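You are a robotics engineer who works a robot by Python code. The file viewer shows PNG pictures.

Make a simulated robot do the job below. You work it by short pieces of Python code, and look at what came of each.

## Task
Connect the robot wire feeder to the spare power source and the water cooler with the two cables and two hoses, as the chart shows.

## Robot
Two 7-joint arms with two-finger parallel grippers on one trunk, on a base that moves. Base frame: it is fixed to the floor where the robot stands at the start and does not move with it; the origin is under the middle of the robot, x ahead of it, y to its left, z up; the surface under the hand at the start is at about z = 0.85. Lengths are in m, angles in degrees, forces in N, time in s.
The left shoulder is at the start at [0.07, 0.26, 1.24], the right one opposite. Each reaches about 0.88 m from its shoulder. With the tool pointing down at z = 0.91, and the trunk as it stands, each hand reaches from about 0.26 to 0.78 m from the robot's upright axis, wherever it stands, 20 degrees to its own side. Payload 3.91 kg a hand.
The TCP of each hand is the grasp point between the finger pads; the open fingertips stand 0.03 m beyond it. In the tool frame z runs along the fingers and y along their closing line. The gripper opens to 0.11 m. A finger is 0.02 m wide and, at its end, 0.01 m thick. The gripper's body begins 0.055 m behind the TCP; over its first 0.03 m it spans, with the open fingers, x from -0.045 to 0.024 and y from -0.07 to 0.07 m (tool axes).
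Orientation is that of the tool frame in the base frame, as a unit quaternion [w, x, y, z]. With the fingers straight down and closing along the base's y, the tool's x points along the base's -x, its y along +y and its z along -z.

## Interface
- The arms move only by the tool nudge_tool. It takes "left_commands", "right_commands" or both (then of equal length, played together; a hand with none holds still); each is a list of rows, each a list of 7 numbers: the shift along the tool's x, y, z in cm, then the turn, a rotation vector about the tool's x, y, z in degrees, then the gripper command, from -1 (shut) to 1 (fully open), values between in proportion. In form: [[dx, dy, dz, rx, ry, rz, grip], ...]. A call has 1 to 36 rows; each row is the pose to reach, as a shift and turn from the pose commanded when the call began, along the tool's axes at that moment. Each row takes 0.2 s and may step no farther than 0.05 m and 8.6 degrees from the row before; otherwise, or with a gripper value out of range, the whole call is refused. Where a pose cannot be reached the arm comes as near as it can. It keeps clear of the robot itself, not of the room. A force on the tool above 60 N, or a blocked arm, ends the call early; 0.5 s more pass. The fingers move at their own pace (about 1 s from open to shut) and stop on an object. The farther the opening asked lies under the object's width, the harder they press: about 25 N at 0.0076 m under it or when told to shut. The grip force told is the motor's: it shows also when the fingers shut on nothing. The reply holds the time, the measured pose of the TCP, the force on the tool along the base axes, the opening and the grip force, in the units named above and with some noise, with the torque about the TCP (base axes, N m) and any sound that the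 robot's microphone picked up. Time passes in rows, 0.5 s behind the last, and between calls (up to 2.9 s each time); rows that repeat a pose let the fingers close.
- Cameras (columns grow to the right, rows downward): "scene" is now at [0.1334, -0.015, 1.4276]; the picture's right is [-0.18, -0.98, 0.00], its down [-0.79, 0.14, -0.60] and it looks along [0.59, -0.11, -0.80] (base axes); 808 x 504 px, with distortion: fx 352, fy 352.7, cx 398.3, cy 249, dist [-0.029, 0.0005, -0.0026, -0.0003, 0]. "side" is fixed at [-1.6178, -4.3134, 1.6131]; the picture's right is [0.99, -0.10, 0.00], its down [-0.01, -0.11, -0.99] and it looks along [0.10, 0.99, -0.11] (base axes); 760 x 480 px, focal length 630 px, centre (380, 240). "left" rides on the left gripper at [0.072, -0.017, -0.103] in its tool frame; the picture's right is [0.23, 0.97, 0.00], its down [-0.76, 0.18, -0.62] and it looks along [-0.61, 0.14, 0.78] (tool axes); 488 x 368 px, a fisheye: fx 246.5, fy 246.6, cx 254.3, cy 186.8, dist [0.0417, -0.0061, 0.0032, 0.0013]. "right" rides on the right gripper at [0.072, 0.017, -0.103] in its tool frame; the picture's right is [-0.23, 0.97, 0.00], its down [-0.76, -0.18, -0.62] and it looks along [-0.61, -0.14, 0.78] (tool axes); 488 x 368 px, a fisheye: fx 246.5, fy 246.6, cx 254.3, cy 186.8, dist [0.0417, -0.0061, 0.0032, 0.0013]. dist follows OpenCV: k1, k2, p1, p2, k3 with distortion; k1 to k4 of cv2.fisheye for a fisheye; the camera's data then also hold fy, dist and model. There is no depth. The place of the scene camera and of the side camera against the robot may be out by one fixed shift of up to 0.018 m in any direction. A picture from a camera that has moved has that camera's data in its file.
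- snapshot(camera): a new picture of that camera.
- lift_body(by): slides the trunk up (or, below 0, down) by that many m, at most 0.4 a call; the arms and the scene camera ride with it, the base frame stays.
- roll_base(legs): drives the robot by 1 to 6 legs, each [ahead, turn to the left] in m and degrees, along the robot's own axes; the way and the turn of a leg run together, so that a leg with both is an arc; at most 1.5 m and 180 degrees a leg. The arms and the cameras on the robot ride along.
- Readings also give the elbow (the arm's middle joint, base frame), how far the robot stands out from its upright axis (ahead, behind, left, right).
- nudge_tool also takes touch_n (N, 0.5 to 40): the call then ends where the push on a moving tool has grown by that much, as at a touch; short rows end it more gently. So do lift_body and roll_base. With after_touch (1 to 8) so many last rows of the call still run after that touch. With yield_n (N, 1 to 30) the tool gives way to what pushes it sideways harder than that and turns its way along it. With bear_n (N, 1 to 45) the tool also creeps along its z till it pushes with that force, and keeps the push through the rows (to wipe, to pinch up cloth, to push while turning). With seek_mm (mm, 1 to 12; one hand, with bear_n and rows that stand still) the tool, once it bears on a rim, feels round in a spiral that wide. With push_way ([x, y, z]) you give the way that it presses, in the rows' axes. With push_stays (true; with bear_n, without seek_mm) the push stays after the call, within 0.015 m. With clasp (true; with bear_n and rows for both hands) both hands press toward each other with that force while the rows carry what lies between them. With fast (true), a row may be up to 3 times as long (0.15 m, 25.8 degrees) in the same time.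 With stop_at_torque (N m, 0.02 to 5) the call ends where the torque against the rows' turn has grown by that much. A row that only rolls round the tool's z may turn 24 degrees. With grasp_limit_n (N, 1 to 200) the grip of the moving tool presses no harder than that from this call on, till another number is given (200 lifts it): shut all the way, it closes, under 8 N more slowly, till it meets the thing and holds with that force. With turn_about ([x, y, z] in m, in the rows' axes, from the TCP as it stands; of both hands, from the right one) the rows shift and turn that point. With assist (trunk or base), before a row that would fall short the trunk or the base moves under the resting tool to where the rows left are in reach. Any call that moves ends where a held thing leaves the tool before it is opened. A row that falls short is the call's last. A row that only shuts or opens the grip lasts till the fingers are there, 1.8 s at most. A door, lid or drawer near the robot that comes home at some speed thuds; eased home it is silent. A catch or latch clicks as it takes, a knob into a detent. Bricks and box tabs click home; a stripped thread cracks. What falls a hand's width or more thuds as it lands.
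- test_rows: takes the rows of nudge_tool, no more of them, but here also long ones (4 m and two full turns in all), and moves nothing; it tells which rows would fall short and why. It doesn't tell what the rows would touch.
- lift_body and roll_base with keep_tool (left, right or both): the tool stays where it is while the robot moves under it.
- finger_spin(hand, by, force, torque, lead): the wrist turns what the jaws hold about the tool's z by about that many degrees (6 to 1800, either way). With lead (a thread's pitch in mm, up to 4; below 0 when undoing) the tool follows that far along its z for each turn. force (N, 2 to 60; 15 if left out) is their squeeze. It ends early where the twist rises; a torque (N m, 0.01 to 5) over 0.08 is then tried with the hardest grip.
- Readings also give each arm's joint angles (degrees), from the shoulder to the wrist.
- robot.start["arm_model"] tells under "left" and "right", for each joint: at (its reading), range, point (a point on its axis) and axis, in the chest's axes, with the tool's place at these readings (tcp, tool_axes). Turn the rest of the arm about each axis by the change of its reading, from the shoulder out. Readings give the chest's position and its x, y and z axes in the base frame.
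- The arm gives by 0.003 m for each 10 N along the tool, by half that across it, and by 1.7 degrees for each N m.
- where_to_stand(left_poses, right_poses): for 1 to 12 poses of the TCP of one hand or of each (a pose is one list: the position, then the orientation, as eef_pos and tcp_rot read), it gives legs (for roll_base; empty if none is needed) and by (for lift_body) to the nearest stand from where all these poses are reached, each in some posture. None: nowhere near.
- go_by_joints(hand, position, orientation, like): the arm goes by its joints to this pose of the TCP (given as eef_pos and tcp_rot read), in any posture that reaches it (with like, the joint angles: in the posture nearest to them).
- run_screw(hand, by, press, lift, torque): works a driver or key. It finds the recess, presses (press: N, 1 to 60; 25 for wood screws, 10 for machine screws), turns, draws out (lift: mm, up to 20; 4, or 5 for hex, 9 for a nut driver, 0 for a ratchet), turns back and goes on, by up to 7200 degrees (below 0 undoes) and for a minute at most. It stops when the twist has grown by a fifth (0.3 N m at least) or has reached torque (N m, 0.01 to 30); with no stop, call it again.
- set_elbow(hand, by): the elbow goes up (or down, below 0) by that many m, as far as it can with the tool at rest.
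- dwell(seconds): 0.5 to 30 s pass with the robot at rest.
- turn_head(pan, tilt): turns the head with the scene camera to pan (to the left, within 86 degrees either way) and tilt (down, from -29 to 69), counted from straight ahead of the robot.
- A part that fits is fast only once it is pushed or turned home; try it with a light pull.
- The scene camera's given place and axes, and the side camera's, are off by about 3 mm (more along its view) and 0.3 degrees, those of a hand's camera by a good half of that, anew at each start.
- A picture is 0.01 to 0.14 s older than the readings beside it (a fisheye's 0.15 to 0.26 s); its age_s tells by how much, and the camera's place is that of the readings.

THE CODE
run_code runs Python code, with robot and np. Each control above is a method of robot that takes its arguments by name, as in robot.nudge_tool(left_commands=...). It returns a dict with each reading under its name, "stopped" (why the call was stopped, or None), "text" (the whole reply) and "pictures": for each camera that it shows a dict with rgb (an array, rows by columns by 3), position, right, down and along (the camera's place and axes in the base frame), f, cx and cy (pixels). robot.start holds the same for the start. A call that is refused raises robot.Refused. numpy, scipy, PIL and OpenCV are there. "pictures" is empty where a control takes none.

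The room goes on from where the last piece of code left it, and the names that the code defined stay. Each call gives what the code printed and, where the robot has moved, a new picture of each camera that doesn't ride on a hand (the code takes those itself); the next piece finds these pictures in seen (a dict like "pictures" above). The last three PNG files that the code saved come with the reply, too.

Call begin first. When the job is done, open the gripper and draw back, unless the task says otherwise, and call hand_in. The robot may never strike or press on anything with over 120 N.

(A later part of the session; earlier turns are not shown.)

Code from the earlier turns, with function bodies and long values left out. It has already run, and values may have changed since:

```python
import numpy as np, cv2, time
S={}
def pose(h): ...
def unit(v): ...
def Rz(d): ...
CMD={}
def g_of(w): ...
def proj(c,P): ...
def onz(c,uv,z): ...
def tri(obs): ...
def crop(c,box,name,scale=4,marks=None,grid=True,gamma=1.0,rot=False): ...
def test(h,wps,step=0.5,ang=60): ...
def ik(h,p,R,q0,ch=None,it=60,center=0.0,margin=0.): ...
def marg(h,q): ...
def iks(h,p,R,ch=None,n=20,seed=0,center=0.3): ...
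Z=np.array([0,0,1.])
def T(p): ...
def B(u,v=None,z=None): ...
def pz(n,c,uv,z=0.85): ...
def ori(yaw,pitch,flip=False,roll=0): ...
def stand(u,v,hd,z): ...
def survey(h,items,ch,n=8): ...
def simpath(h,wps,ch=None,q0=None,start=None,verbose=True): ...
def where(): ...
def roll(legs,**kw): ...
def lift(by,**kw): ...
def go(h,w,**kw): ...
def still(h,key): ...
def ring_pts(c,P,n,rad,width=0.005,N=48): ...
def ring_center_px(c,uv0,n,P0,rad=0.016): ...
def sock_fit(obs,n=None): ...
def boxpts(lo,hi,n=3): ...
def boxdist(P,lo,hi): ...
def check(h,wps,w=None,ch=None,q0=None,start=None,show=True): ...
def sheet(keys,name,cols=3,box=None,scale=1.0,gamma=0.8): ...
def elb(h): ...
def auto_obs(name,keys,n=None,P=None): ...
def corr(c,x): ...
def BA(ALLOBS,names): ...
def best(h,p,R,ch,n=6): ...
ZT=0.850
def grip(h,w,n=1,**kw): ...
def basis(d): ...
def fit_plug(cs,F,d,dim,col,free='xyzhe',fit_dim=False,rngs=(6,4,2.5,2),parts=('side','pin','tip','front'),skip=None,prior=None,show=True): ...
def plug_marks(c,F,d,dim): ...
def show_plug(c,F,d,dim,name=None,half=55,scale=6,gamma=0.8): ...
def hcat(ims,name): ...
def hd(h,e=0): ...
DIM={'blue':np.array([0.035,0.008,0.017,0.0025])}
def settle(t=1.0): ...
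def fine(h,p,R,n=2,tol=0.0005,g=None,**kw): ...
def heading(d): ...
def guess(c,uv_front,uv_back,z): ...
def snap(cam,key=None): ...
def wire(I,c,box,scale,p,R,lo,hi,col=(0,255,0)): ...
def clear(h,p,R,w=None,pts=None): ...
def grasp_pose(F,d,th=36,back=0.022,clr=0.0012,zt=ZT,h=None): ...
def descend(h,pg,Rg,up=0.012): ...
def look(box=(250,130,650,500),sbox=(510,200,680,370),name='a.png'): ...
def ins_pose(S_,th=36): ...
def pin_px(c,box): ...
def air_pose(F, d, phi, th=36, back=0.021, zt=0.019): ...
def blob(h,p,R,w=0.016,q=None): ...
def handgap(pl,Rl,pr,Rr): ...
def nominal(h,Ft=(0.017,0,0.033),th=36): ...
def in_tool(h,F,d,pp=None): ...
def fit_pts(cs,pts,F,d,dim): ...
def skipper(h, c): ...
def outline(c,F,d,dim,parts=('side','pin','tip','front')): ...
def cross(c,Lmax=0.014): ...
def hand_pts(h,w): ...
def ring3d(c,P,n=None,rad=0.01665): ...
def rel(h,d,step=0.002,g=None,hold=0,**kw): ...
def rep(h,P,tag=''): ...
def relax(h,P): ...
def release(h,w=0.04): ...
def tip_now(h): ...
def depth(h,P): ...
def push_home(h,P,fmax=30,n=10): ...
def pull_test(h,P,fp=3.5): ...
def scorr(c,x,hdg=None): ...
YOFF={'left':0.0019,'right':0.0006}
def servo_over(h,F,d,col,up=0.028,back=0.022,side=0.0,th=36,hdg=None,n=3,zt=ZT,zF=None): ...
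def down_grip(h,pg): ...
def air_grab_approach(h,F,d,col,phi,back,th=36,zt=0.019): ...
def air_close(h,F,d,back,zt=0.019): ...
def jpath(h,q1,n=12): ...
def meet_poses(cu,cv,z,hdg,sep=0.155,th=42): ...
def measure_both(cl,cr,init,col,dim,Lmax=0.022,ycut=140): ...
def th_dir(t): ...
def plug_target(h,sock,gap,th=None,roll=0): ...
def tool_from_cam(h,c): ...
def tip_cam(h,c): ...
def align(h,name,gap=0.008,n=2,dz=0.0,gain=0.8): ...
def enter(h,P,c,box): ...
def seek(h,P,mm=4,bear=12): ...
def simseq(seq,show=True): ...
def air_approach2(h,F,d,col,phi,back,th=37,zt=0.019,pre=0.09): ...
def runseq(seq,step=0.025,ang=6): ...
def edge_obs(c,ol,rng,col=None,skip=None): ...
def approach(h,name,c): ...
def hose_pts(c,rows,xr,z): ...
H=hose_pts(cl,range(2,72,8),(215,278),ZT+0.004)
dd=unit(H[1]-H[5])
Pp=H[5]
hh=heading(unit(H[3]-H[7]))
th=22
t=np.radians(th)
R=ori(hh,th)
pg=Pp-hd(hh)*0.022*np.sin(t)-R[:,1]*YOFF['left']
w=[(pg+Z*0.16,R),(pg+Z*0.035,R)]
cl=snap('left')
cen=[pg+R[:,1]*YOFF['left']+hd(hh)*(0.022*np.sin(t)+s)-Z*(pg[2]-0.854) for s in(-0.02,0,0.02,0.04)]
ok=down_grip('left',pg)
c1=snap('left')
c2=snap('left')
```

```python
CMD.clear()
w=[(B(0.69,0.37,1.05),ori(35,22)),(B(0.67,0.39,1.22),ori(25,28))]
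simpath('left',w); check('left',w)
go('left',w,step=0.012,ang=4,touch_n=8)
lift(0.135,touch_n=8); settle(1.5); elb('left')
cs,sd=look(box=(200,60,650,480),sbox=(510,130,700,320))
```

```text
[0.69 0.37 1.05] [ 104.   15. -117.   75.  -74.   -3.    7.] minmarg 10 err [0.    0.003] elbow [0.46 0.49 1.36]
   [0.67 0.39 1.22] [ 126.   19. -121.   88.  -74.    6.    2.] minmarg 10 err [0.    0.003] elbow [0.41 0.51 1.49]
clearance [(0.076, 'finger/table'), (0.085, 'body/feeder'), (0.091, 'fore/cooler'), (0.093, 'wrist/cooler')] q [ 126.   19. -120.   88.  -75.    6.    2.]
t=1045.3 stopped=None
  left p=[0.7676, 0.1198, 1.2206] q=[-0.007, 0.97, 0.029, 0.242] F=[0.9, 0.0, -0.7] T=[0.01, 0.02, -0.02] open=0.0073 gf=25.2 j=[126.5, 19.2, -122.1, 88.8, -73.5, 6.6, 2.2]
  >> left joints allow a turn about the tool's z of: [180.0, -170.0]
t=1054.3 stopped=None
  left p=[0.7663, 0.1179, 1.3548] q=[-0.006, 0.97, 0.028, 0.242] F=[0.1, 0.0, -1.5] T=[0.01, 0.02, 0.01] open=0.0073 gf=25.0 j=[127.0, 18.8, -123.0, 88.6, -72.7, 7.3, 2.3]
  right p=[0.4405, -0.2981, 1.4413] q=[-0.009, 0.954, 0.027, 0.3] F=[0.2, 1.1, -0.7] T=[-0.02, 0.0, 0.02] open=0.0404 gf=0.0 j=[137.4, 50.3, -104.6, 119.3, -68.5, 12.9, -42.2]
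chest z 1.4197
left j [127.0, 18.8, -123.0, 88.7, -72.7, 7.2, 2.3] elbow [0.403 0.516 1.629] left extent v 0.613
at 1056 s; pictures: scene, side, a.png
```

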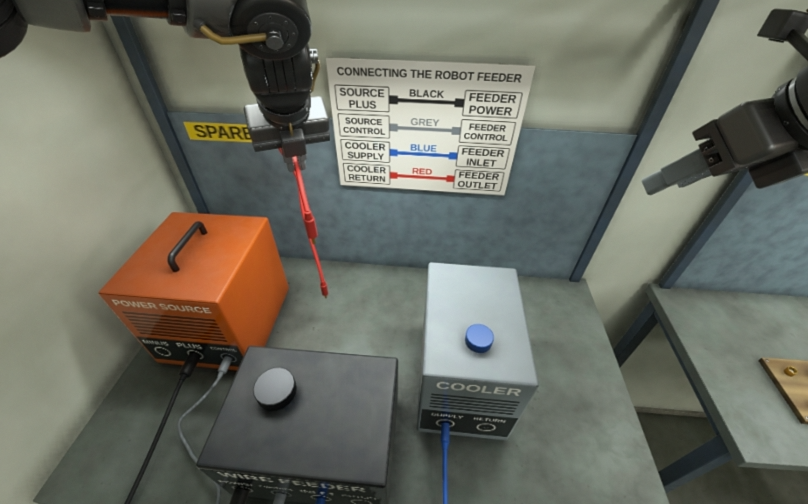

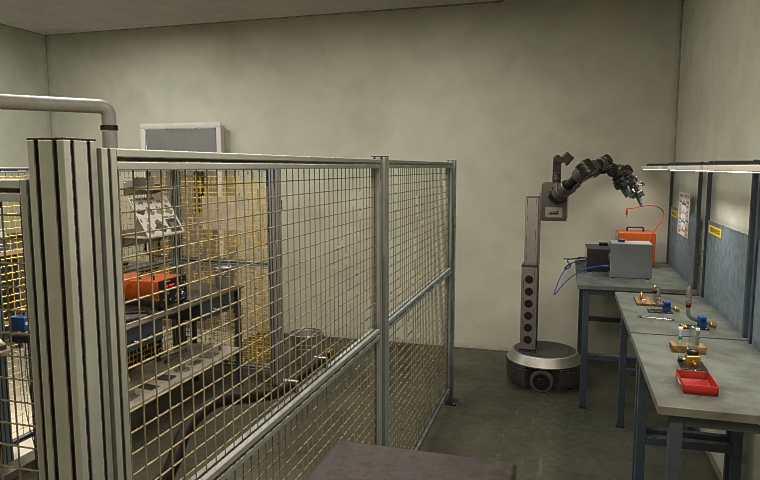

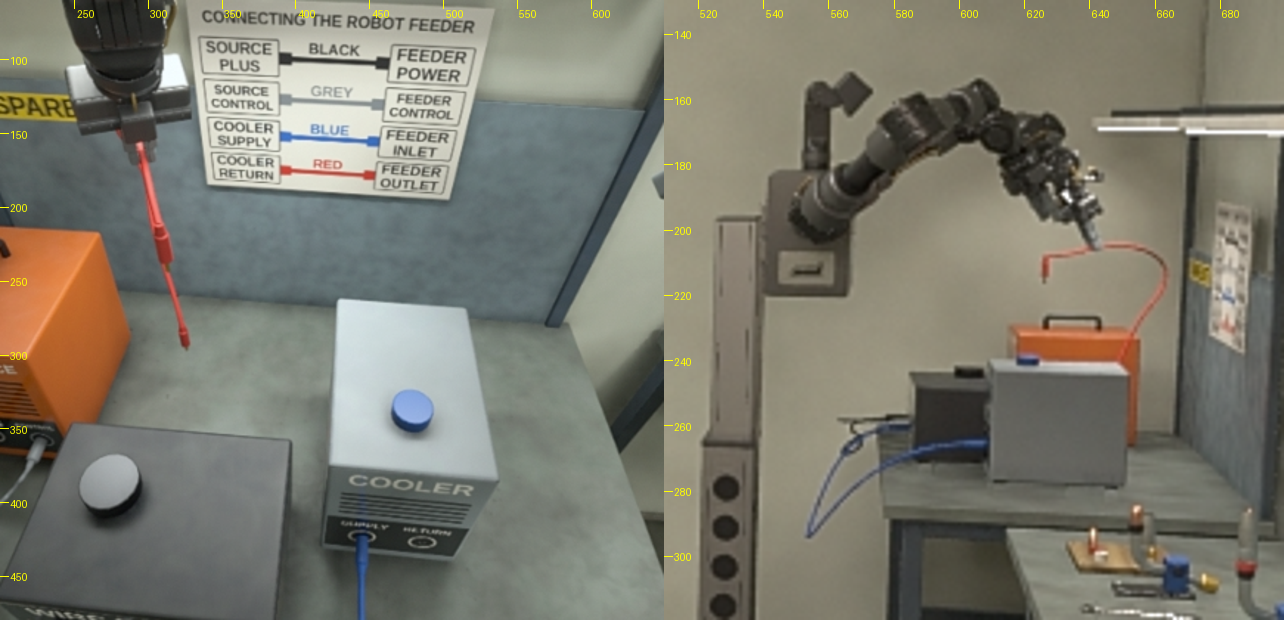

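```python
w=[(B(0.56,0.38,1.46),ori(10,36)),(B(0.52,0.37,1.56),ori(-5,52)),(B(0.52,0.37,1.66),ori(-15,64))]
simseq([('left',a,b) for a,b in w]); test('left',w)
```

```text
left [0.56 0.38 1.46] [ 146.   27. -116.  116.  -75.    9.    5.] marg 9 err 0.000 gap 0.362 dist 0.52 elbow [0.31 0.57 1.7 ] (0.15, 'cam', 'lamp')
left [0.52 0.37 1.56] [ 155.   35. -105.  123.  -76.    5.   -4.] marg 8 err 0.000 gap 0.367 dist 0.50 elbow [0.25 0.62 1.71] (0.172, 'finger', 'lamp')
left [0.52 0.37 1.66] [155.  41. -96. 114. -75.   3. -22.] marg 8 err 0.000 gap 0.388 dist 0.53 elbow [0.24 0.65 1.7 ] (0.168, 'finger', 'lamp')
every row is in reach
at 1056 s; pictures: scene, side
```

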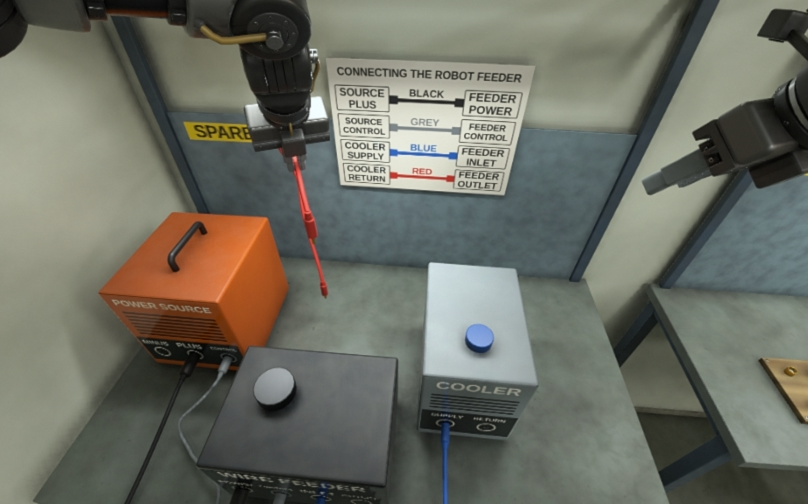

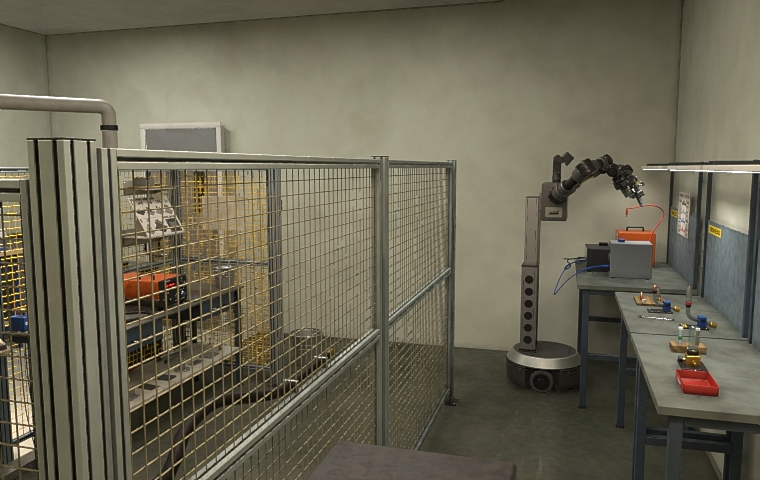

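```python
go('left',w[:1],step=0.012,ang=3,touch_n=8)
roll([[-0.07,0]],touch_n=15)
w=[(B(0.46,0.37,1.56),ori(-5,52)),(B(0.45,0.37,1.66),ori(-15,64))]
go('left',w,step=0.012,ang=3,touch_n=8); settle(1.5); elb('left')
cs,sd=look(box=(200,0,650,420),sbox=(500,110,700,320))
```

```text
t=1062.7 stopped=None
  left p=[0.6624, 0.1488, 1.4604] q=[0.032, 0.947, -0.094, 0.306] F=[0.4, -0.5, -0.9] T=[0.02, 0.02, 0.0] open=0.0073 gf=25.1 j=[146.7, 26.5, -118.0, 115.7, -73.0, 9.1, 5.8]
  >> left joints allow a turn about the tool's z of: [180.0, -160.0]
t=1064.7 stopped=None
  left p=[0.5951, 0.178, 1.4609] q=[0.033, 0.947, -0.095, 0.306] F=[-1.0, 0.5, -0.8] T=[0.01, 0.02, 0.01] open=0.0073 gf=25.3 j=[146.7, 26.5, -118.0, 115.7, -73.0, 9.1, 5.8]
  right p=[0.3757, -0.2691, 1.4419] q=[-0.009, 0.954, 0.027, 0.3] F=[0.4, 0.0, 0.3] T=[-0.01, 0.0, 0.03] open=0.0404 gf=0.1 j=[137.2, 50.3, -104.7, 119.4, -68.4, 12.7, -42.1]
stand [-0.057   0.1782 -2.6   ] chest z 1.4219
t=1073.5 stopped=None
  left p=[0.5576, 0.1786, 1.6582] q=[0.164, 0.805, -0.266, 0.505] F=[0.2, 0.0, -0.8] T=[0.05, 0.04, 0.03] open=0.0073 gf=24.9 j=[159.9, 39.4, -103.9, 115.1, -68.4, 3.1, -20.3]
  >> left joints allow a turn about the tool's z of: [150.0, -190.0]
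left j [159.9, 39.4, -103.9, 115.1, -68.4, 3.1, -20.3] elbow [0.152 0.646 1.712] left extent v 0.727
at 1075 s; pictures: scene, side, a.png
```

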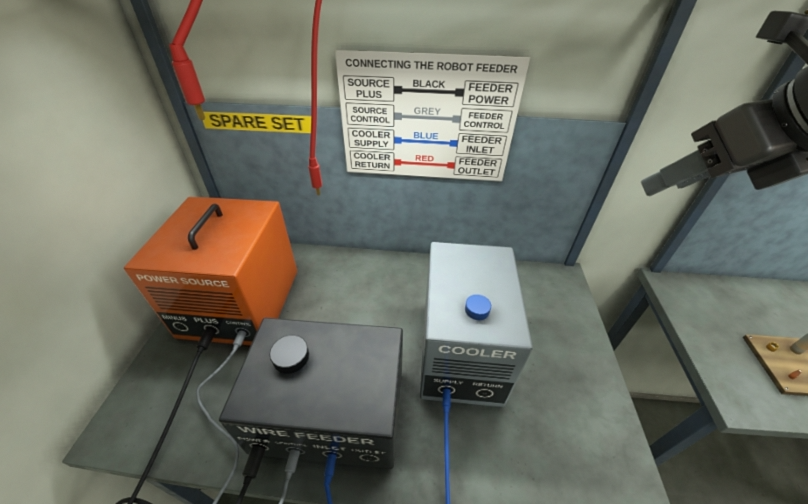

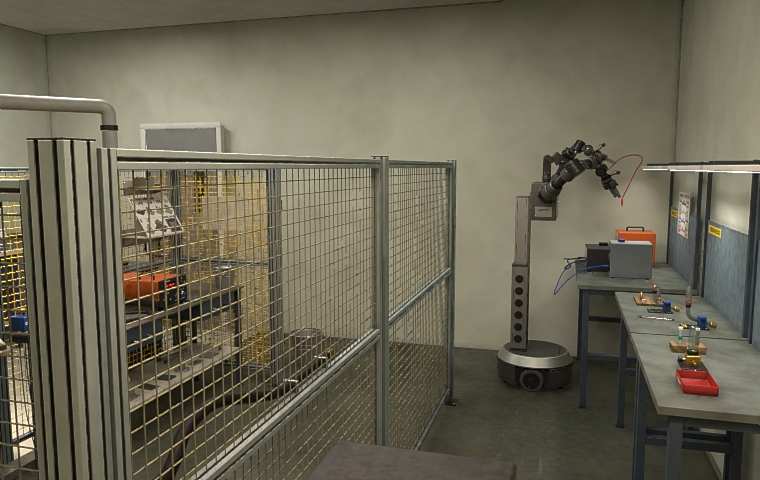

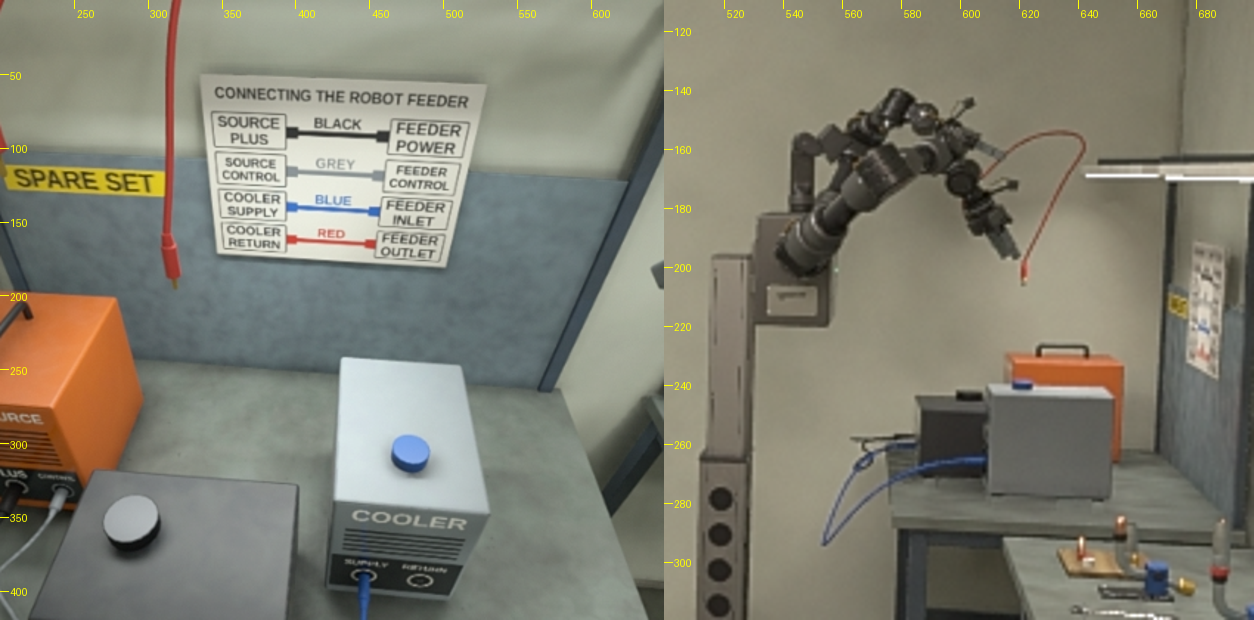

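```python
roll([[-0.245,0]],touch_n=15)
go('left',[(B(0.20,0.38,1.61),ori(-15,60))],step=0.01,ang=3,quiet=True)
settle(4)
cs,sd=look(box=(150,0,650,420),sbox=(470,110,670,320)); elb('left')
```

```text
t=1082.2 stopped=None
  left p=[0.3328, 0.2775, 1.6588] q=[0.165, 0.804, -0.268, 0.504] F=[-0.1, 0.8, -1.6] T=[0.0, 0.05, -0.02] open=0.0073 gf=25.7 j=[159.9, 39.5, -103.9, 115.1, -68.4, 3.1, -20.3]
  right p=[0.1493, -0.1683, 1.4418] q=[-0.009, 0.954, 0.025, 0.3] F=[-0.7, -0.2, -0.3] T=[-0.03, 0.01, 0.0] open=0.0404 gf=0.0 j=[137.2, 50.3, -104.7, 119.4, -68.3, 12.6, -42.1]
stand [-0.3012  0.1899 -2.7   ] chest z 1.4227
left j [157.5, 40.6, -103.5, 121.9, -69.2, 2.7, -15.2] elbow [-0.086  0.663  1.702] left extent v 0.746
at 1088 s; pictures: scene, side, a.png
```

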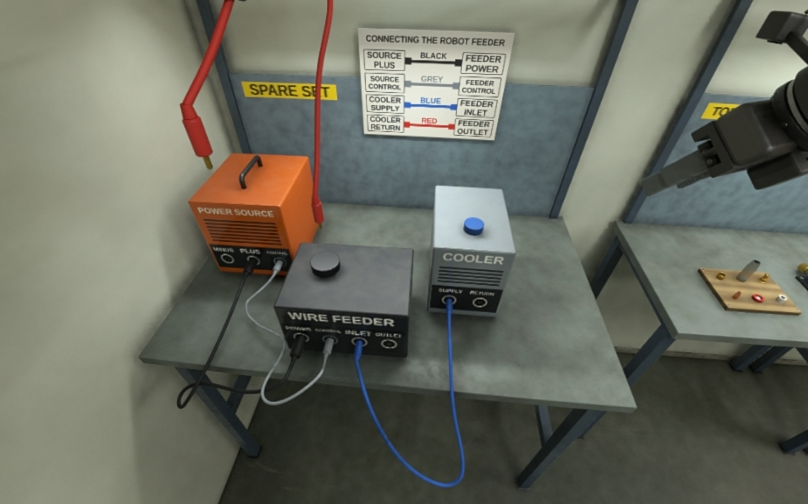

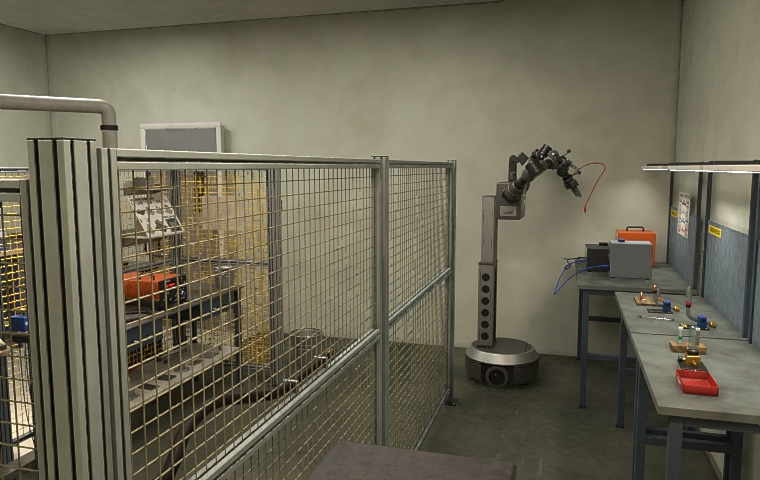

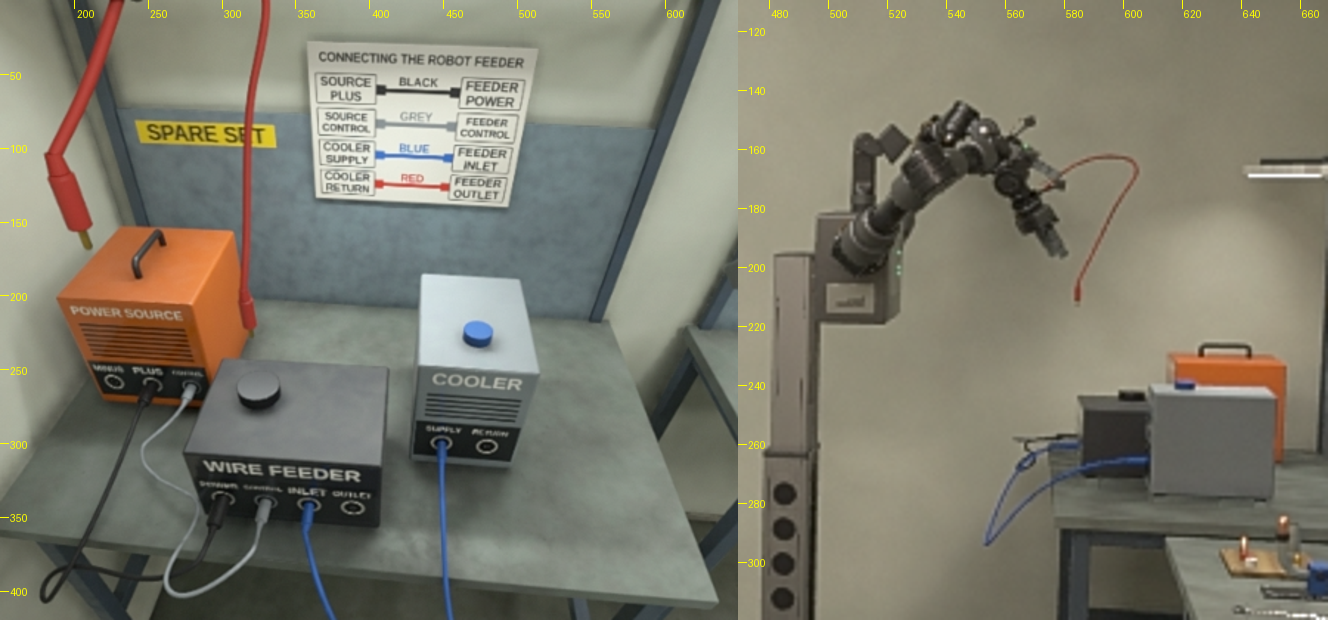

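```python
X,e=tri([(cs,(318.5,220)),(sd,(584.5,211))]); print(T(X),e); Fb=X
phi=50
pg,Rg=air_pose(Fb,-Z,phi)
seq=[('right',B(0.24,-0.02,1.36),ori(phi,50)),('right',B(0.22,0.10,1.33),ori(phi,54,True)@Rz(-90)),('right',pg-hd(phi)*0.11,Rg)]
simseq(seq+[('right',pg,Rg)])
```

```text
[0.2831 0.3537 1.2872] [4.4, 1.0]
right [ 0.24 -0.02  1.36] [108.  53. -91. 119. -48.   1. -70.] marg 20 err 0.000 gap 0.386 dist 0.50 elbow [-0.02 -0.37  1.5 ] (0.291, 'finger', 'cooler')
right [0.22 0.1  1.33] [ 96.  38. -82. 126. -52. -20.  31.] marg 18 err 0.000 gap 0.294 dist 0.47 elbow [ 0.06 -0.3   1.46] (0.283, 'finger', 'cooler')
right [0.2  0.26 1.32] [ 98.  12. -85. 117. -57. -32. 135.] marg 19 err 0.000 gap 0.195 dist 0.39 elbow [ 0.12 -0.14  1.48] (0.277, 'finger', 'feeder')
right [0.27 0.34 1.32] [ 93.  -0. -81.  91. -53. -28. 117.] marg 23 err 0.000 gap 0.145 dist 0.31 elbow [ 0.13 -0.06  1.45] (0.259, 'finger', 'knob')
at 1088 s; pictures: none, as the robot has not moved
```

```python
CMD.clear(); grip('right',0.065)
runseq(seq,step=0.03,ang=7); settle(2)
cr=snap('right'); cs=snap('scene')
u=proj(cs,Fb); v=proj(cr,Fb); print(u,v)
hcat([crop(cs,(u[0]-30,u[1]-35,u[0]+30,u[1]+25),None,10,gamma=0.8),crop(cr,(v[0]-45,v[1]-35,v[0]+45,v[1]+55),None,6.7,gamma=0.8)],'a.png')
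```

```text
t=1088.9 stopped=None
  right p=[0.1495, -0.1684, 1.4417] q=[-0.008, 0.954, 0.024, 0.299] F=[0.5, -0.3, -0.7] T=[0.0, 0.01, 0.05] open=0.0656 gf=0.1 j=[137.2, 50.3, -104.7, 119.3, -68.3, 12.6, -42.2]
  >> right joints allow a turn about the tool's z of: [210.0, -130.0]
right None 0.0656 [116.5, 52.9, -104.1, 119.9, -40.0, 1.7, -68.8] [0.4, 0.4, 0.2]
right None 0.0656 [107.0, 38.0, -98.1, 125.8, -39.2, -18.9, 31.6] [0.3, -0.3, 0.1]
right None 0.0656 [104.3, 11.9, -93.5, 117.7, -48.6, -30.9, 137.0] [-0.7, -0.6, -0.2]
[318.6032 215.5103] [263.5351 144.0361]
at 1099 s; pictures: scene, side, a.png
```

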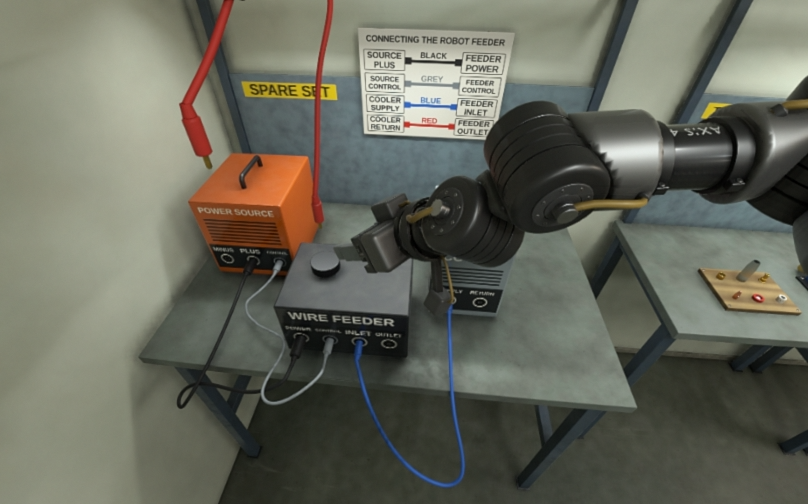

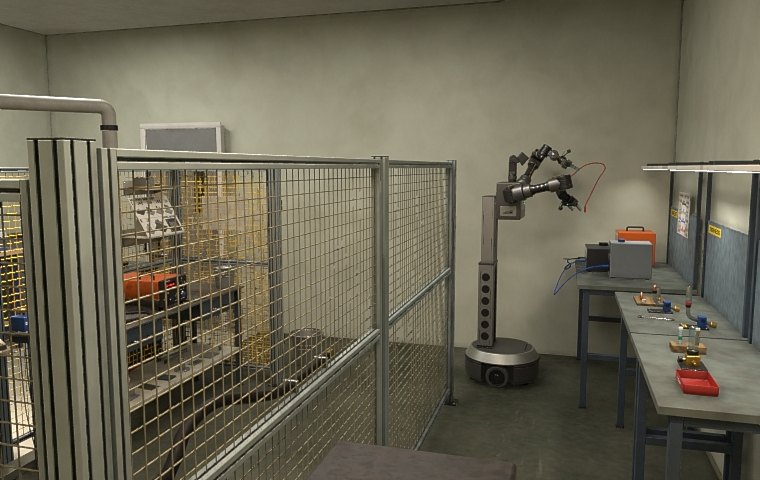

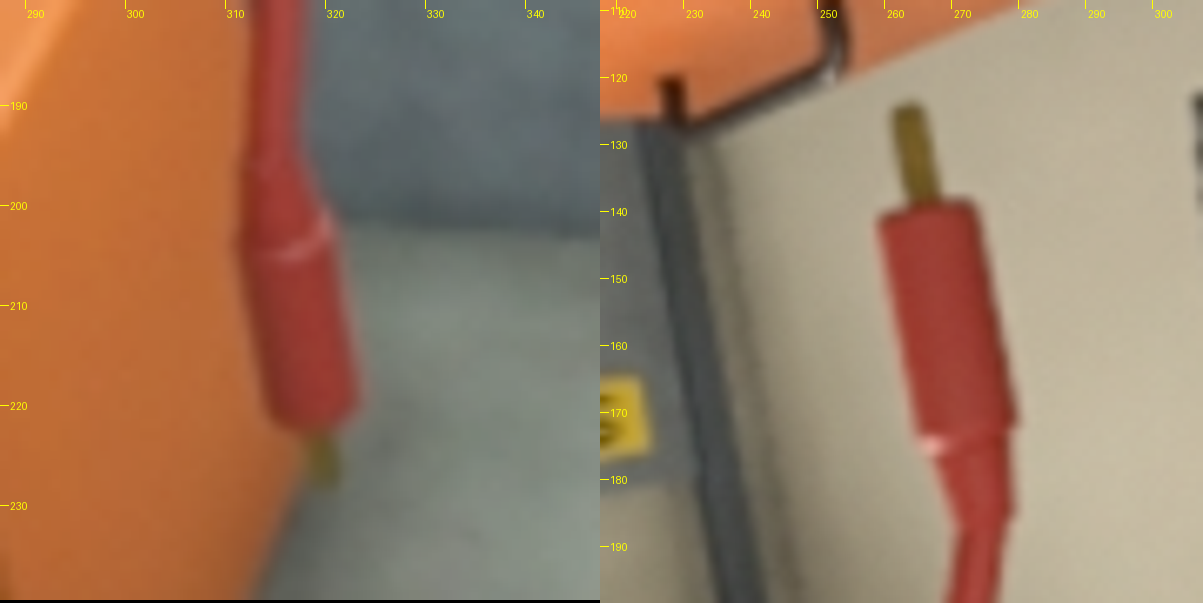

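```python
tp,e1=tri([(cs,(320.1,228)),(cr,(263.3,123.8))]); bk,e2=tri([(cs,(315.9,202.7)),(cr,(272.2,173.3))])
d=unit(tp-bk); F=tp-d*0.0172; print(T(tp),e1,T(bk),e2,np.linalg.norm(tp-bk),T(d))
F,d,dm=fit_plug([cs,cr],F,d,DIM['red'],'red',rngs=(2.5,2,2),fit_dim=True); Fs,ds=F,d
F,d,c=air_approach2('right',F,d,'red',phi,0.021,th=37)
show_plug(c,F,d,DIM['red'],'a.png',half=90,scale=4)
```

```text
[0.2762 0.3521 1.2672] [0.2, 0.4] [0.2756 0.3511 1.3182] [0.3, 0.5] 0.05092814672460759 [ 0.0117  0.0188 -0.9998]
F [0.275  0.3502 1.2849] head 55.2 elev -87.7 dim [0.035  0.0072 0.0162 0.0022] n 72 med 0.30
   [0.207 0.268 1.313] [100.  11. -90. 115. -50. -33. 134.] minmarg 29 err [0.    0.004] elbow [ 0.12 -0.13  1.49]
   [0.239 0.307 1.315] [ 95.   6. -85. 104. -52. -31. 126.] minmarg 29 err [0.    0.004] elbow [ 0.13 -0.1   1.46]
   [0.265 0.337 1.317] [ 93.   1. -83.  94. -51. -29. 119.] minmarg 24 err [0.    0.002] elbow [ 0.13 -0.07  1.45]
clearance [(0.258, 'finger/knob'), (0.268, 'finger/feeder'), (0.284, 'finger/cooler'), (0.302, 'cam/feeder')] q [ 95.   1. -85.  94. -49. -28. 120.]
F [0.2792 0.3548 1.2844] head 53.2 elev -87.9 dim [0.035  0.008  0.0172 0.0025] n 31 med 0.16
grasp point in tool [-4.6  1.2 23.2] want [0, 0.6, 19.0]
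    right F_t [12.2  1.2 35.8] theta 36.9 yaw -0.0 tip_t [26.   1.1 46.1]
at 1104 s; pictures: scene, side, a.png
```

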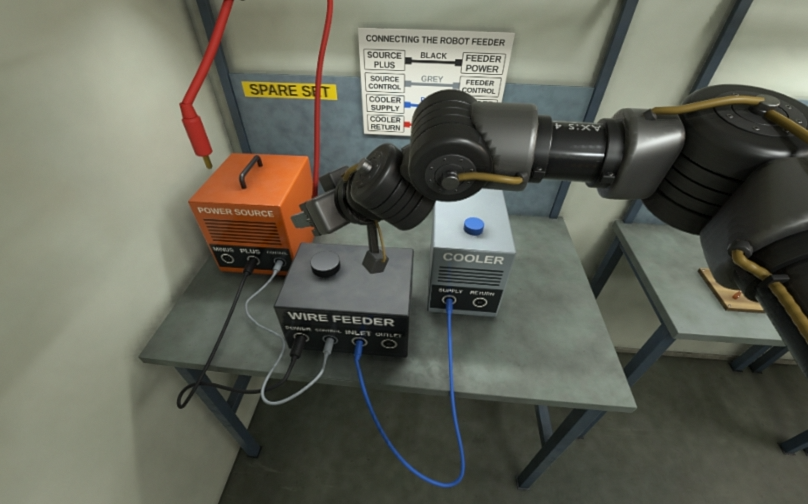

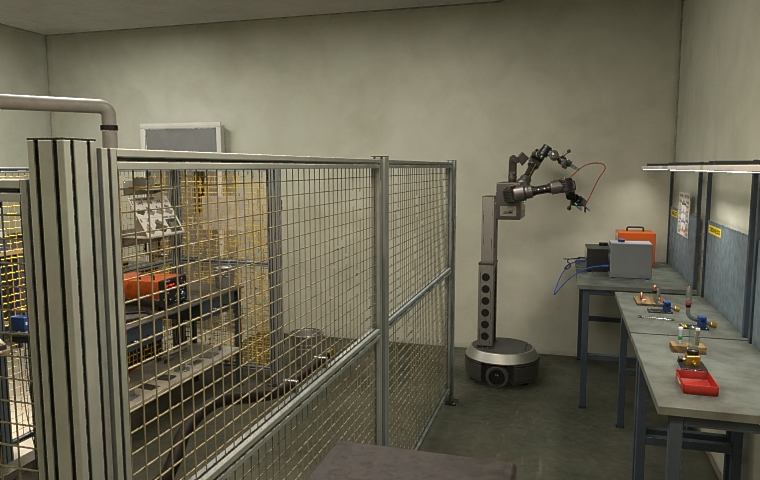

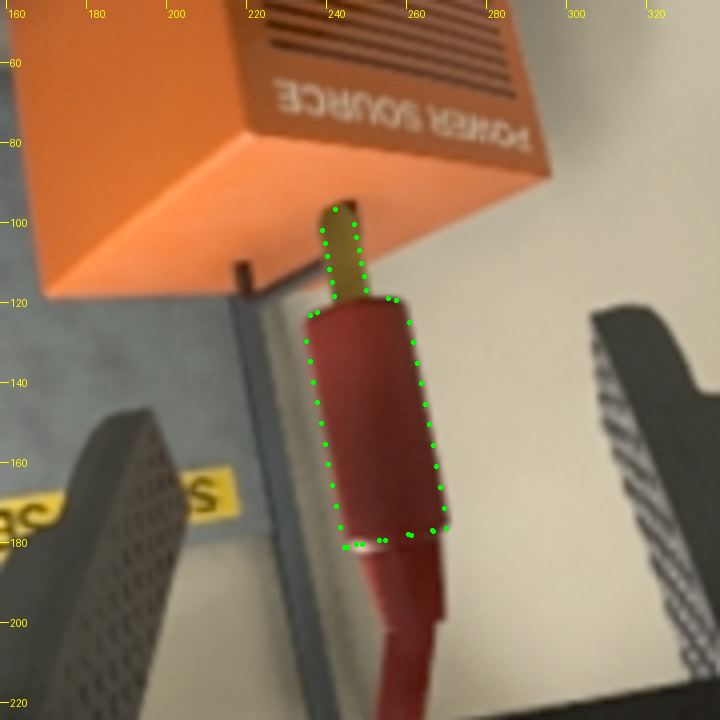

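```python
c=air_close('right',B(0.2764,0.3521,1.2846),d,0.021)
show_plug(c,*nominal('right',(0.0168,YOFF['right'],0.0316),37),DIM['red'],'a.png',half=80,scale=4)
seq=[('right',B(0.26,0.20,1.33),ori(50,54,True)@Rz(-90)),
('right',B(0.27,0.12,1.37),ori(48,50)),
('left',B(0.21,0.42,1.42),ori(-40,50)),
('right',B(0.27,0.06,1.58),ori(30,78)),
('left',B(0.20,0.27,1.38),ori(-55,56)),
('right',B(0.26,0.03,1.72),ori(15,98)),
]
simseq(seq)
```

```text
t=1105.3 stopped=None
  right p=[0.3711, 0.2189, 1.3176] q=[0.449, -0.215, 0.86, 0.114] F=[0.1, 0.1, 0.8] T=[0.01, 0.01, 0.0] open=0.0145 gf=25.3 j=[101.0, 0.4, -93.3, 94.6, -43.1, -25.4, 125.8]
  >> right joints allow a turn about the tool's z of: [80.0, -210.0]
right [0.26 0.2  1.33] [ 99.  21. -87. 111. -48. -22.  32.] marg 25 err 0.000 gap 0.154 dist 0.34 elbow [ 0.11 -0.2   1.48] (0.269, 'finger', 'cooler')
right [0.27 0.12 1.37] [106.  31. -88. 112. -52. -10. -58.] marg 32 err 0.000 gap 0.220 dist 0.36 elbow [ 0.07 -0.26  1.52] (0.291, 'finger', 'cooler')
left [0.21 0.42 1.42] [123.  63. -91. 131. -60.   1. -51.] marg 13 err 0.000 gap 0.230 dist 0.34 elbow [-0.04  0.76  1.53] (0.066, 'upper', 'wall')
right [0.27 0.06 1.58] [120.  39. -78. 117. -55. -26. -42.] marg 26 err 0.000 gap 0.240 dist 0.40 elbow [ 0.01 -0.3   1.58] (0.418, 'finger', 'lamp')
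left [0.2  0.27 1.38] [107.  46. -85. 133. -50. -14. -53.] marg 11 err 0.000 gap 0.217 dist 0.37 elbow [0.06 0.68 1.51] (0.141, 'upper', 'wall')
right [0.26 0.03 1.72] [131.  35. -78. 113. -61. -42. -35.] marg 23 err 0.000 gap 0.228 dist 0.42 elbow [-0.01 -0.28  1.64] (0.434, 'finger', 'lamp')
at 1106 s; pictures: scene, side, a.png
```

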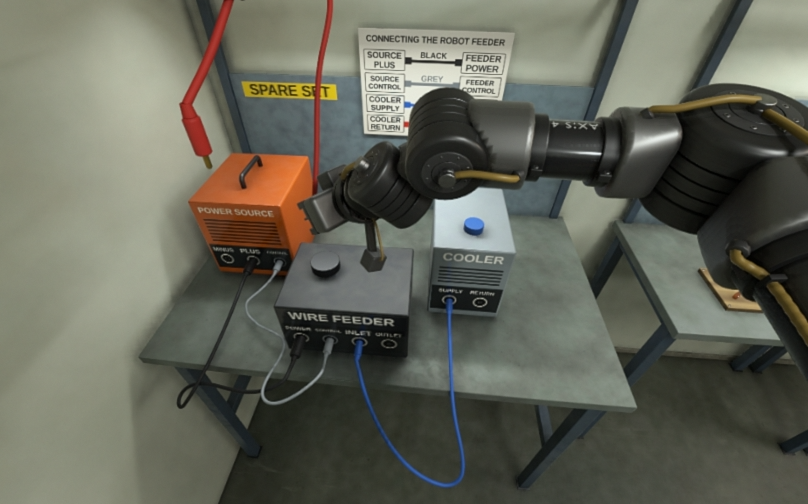

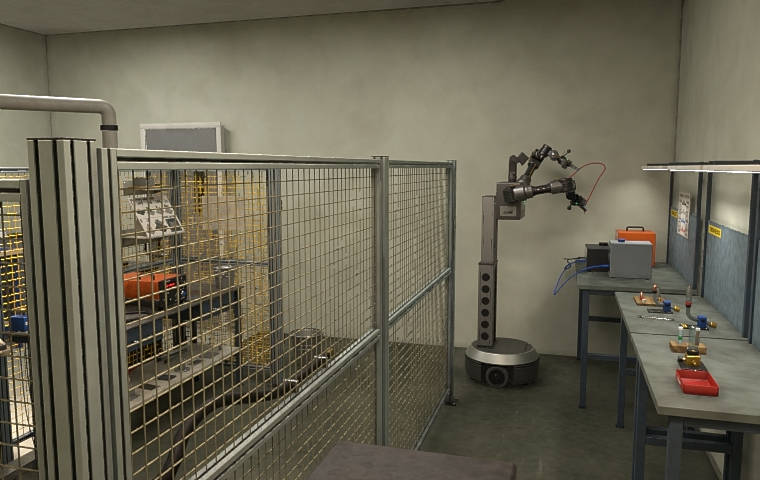

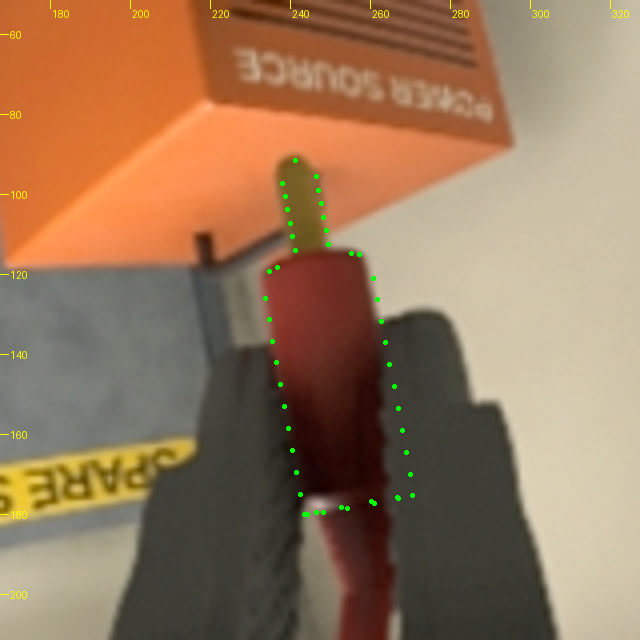

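```python
seq[2]=('left',B(0.24,0.37,1.42),ori(-35,50))
seq.append(('left',B(0.20,0.15,1.32),ori(-55,66)))
simseq(seq); CMD.clear(); runseq(seq); settle(1); elb('left')
cs,sd=look(box=(200,0,750,500),sbox=(480,110,680,320))
```

```text
right [0.26 0.2  1.33] [ 99.  21. -87. 111. -48. -22.  32.] marg 25 err 0.000 gap 0.154 dist 0.34 elbow [ 0.11 -0.2   1.48] (0.269, 'finger', 'cooler')
right [0.27 0.12 1.37] [106.  31. -88. 112. -52. -10. -58.] marg 32 err 0.000 gap 0.220 dist 0.36 elbow [ 0.07 -0.26  1.52] (0.291, 'finger', 'cooler')
left [0.24 0.37 1.42] [123.  51. -94. 128. -60.  -7. -41.] marg 14 err 0.000 gap 0.182 dist 0.33 elbow [0.01 0.71 1.56] (0.114, 'upper', 'wall')
right [0.27 0.06 1.58] [120.  39. -78. 117. -55. -26. -42.] marg 26 err 0.000 gap 0.186 dist 0.35 elbow [ 0.01 -0.3   1.58] (0.418, 'finger', 'lamp')
left [0.2  0.27 1.38] [108.  46. -87. 133. -48. -14. -53.] marg 11 err 0.000 gap 0.217 dist 0.33 elbow [0.06 0.68 1.51] (0.14, 'upper', 'wall')
right [0.26 0.03 1.72] [131.  35. -78. 113. -61. -42. -35.] marg 23 err 0.000 gap 0.228 dist 0.42 elbow [-0.01 -0.28  1.64] (0.434, 'finger', 'lamp')
left [0.2  0.15 1.32] [ 89.  29. -84. 129. -41. -40. -63.] marg 11 err 0.000 gap 0.245 dist 0.42 elbow [0.13 0.59 1.42] (0.238, 'upper', 'wall')
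right None 0.0145 [114.8, 18.9, -111.6, 112.2, -27.3, -18.8, 38.1] [0.2, 0.6, -0.1]
right None 0.0145 [128.4, 25.4, -123.5, 113.1, -22.3, -5.5, -49.3] [0.4, 0.6, 0.2]
left None 0.0073 [133.8, 50.0, -109.9, 128.2, -50.5, -7.4, -39.8] [-1.3, -0.8, -0.9]
right None 0.0145 [145.5, 35.5, -118.7, 118.5, -26.0, -22.1, -35.5] [0.6, 0.5, -0.2]
left None 0.0073 [121.2, 45.2, -105.7, 132.5, -35.5, -13.7, -53.1] [-0.3, 0.2, 0.1]
right None 0.0145 [153.6, 32.4, -113.0, 114.6, -39.7, -37.7, -24.5] [0.9, 0.1, -0.5]
left None 0.0073 [104.1, 28.4, -105.5, 129.3, -22.2, -40.2, -61.1] [-0.1, -0.7, -0.4]
left j [104.0, 28.5, -105.4, 129.3, -22.1, -40.2, -61.3] elbow [0.127 0.583 1.498] left extent v 0.674
at 1124 s; pictures: scene, side, a.png
```

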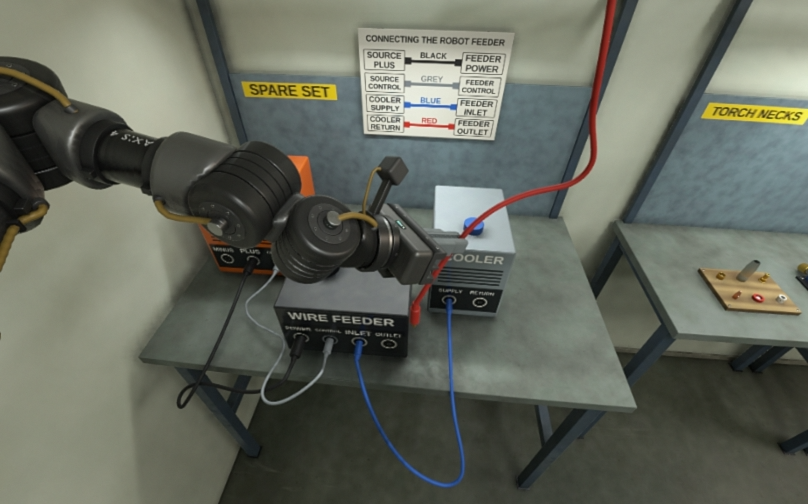

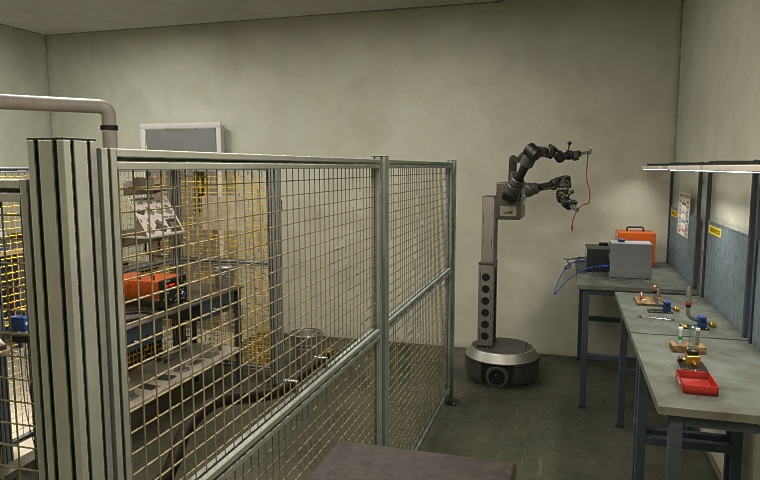

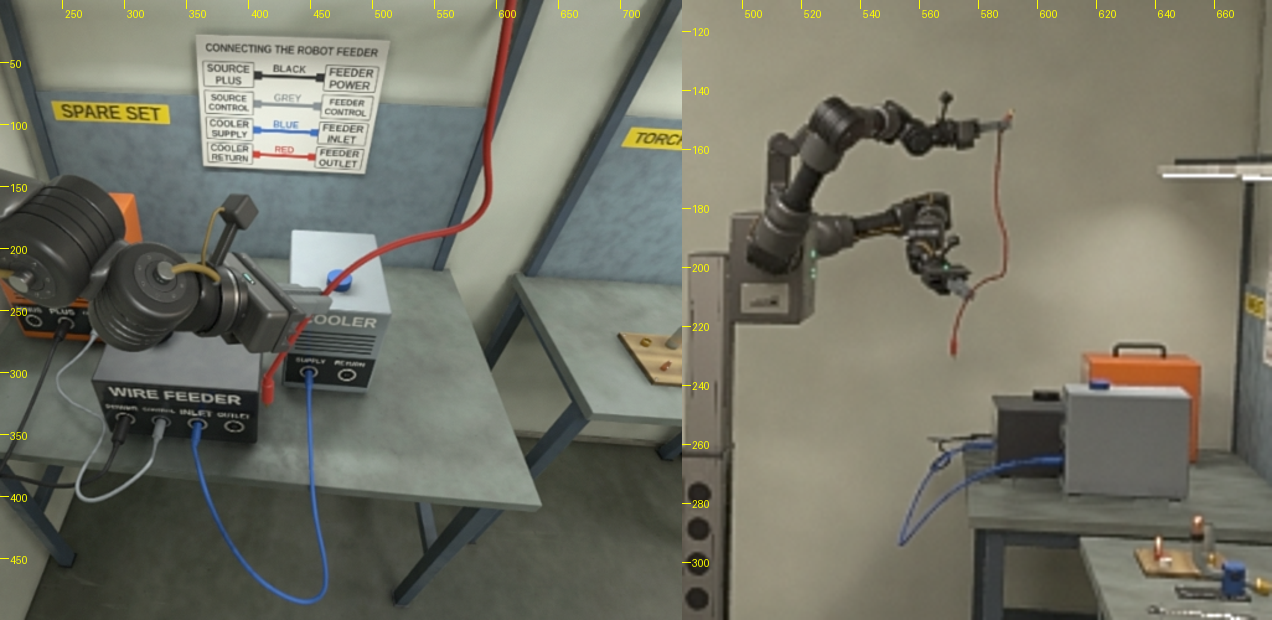

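```python
runseq([('right',B(0.26,0.035,1.77),ori(14,100)),('left',B(0.225,0.11,1.31),ori(-55,68))],step=0.012,ang=3)
grip('left',0.07); settle(0.7); print(S['left_opening'],S['left_gripper_force'])
CMD.clear()
go('left',[(B(0.19,0.21,1.30),ori(-55,56))],step=0.015,touch_n=6,quiet=True)
go('right',[(B(0.26,0.04,1.86),ori(12,102))],step=0.012,ang=3,quiet=True)
seq=[('left',B(0.20,0.21,1.27),ori(-52,54,True)@Rz(90)),('left',B(0.18,0.17,1.24),ori(-52,54,True))]
simseq(seq); runseq(seq,ang=7)
settle(8)
cl=snap('left'); cs=snap('scene'); sd=snap('side')
hcat([crop(cs,(380,100,660,400),None,2.0,gamma=0.8),crop(cl,(0,0,488,368),None,1.63,gamma=0.8),crop(sd,(530,110,640,260),None,4,gamma=0.8)],'a.png')
```

```text
right None 0.0145 [153.8, 31.2, -108.2, 107.3, -41.8, -33.4, -28.3] [-0.6, 0.4, -1.3]
left None 0.0073 [99.7, 23.0, -104.0, 121.2, -18.6, -40.1, -66.4] [-0.4, 0.5, -0.4]
t=1129.1 stopped=None
  left p=[0.2506, 0.0218, 1.3102] q=[0.344, 0.653, -0.513, 0.439] F=[0.4, -0.9, -1.2] T=[0.0, 0.03, -0.01] open=0.0702 gf=0.0 j=[99.7, 23.0, -103.9, 121.3, -18.7, -40.2, -66.4]
  >> left joints allow a turn about the tool's z of: [110.0, -250.0]
0.0702 0.0
left [0.2  0.21 1.27] [ 90.  34. -86. 131. -51. -35.  35.] marg 12 err 0.000 gap 0.385 dist 0.62 elbow [0.12 0.62 1.43] (0.209, 'upper', 'wall')
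left [0.18 0.17 1.24] [ 86.  26. -88. 130. -53. -43. 128.] marg 13 err 0.000 gap 0.423 dist 0.64 elbow [0.14 0.57 1.4 ] (0.204, 'finger', 'feeder')
left None 0.0702 [106.0, 32.1, -110.8, 130.6, -29.8, -34.8, 34.5] [0.0, -0.6, -0.3]
left None 0.0702 [100.9, 24.5, -108.8, 130.0, -33.0, -42.2, 128.1] [0.2, 0.8, 0.2]
at 1152 s; pictures: scene, side, a.png
```

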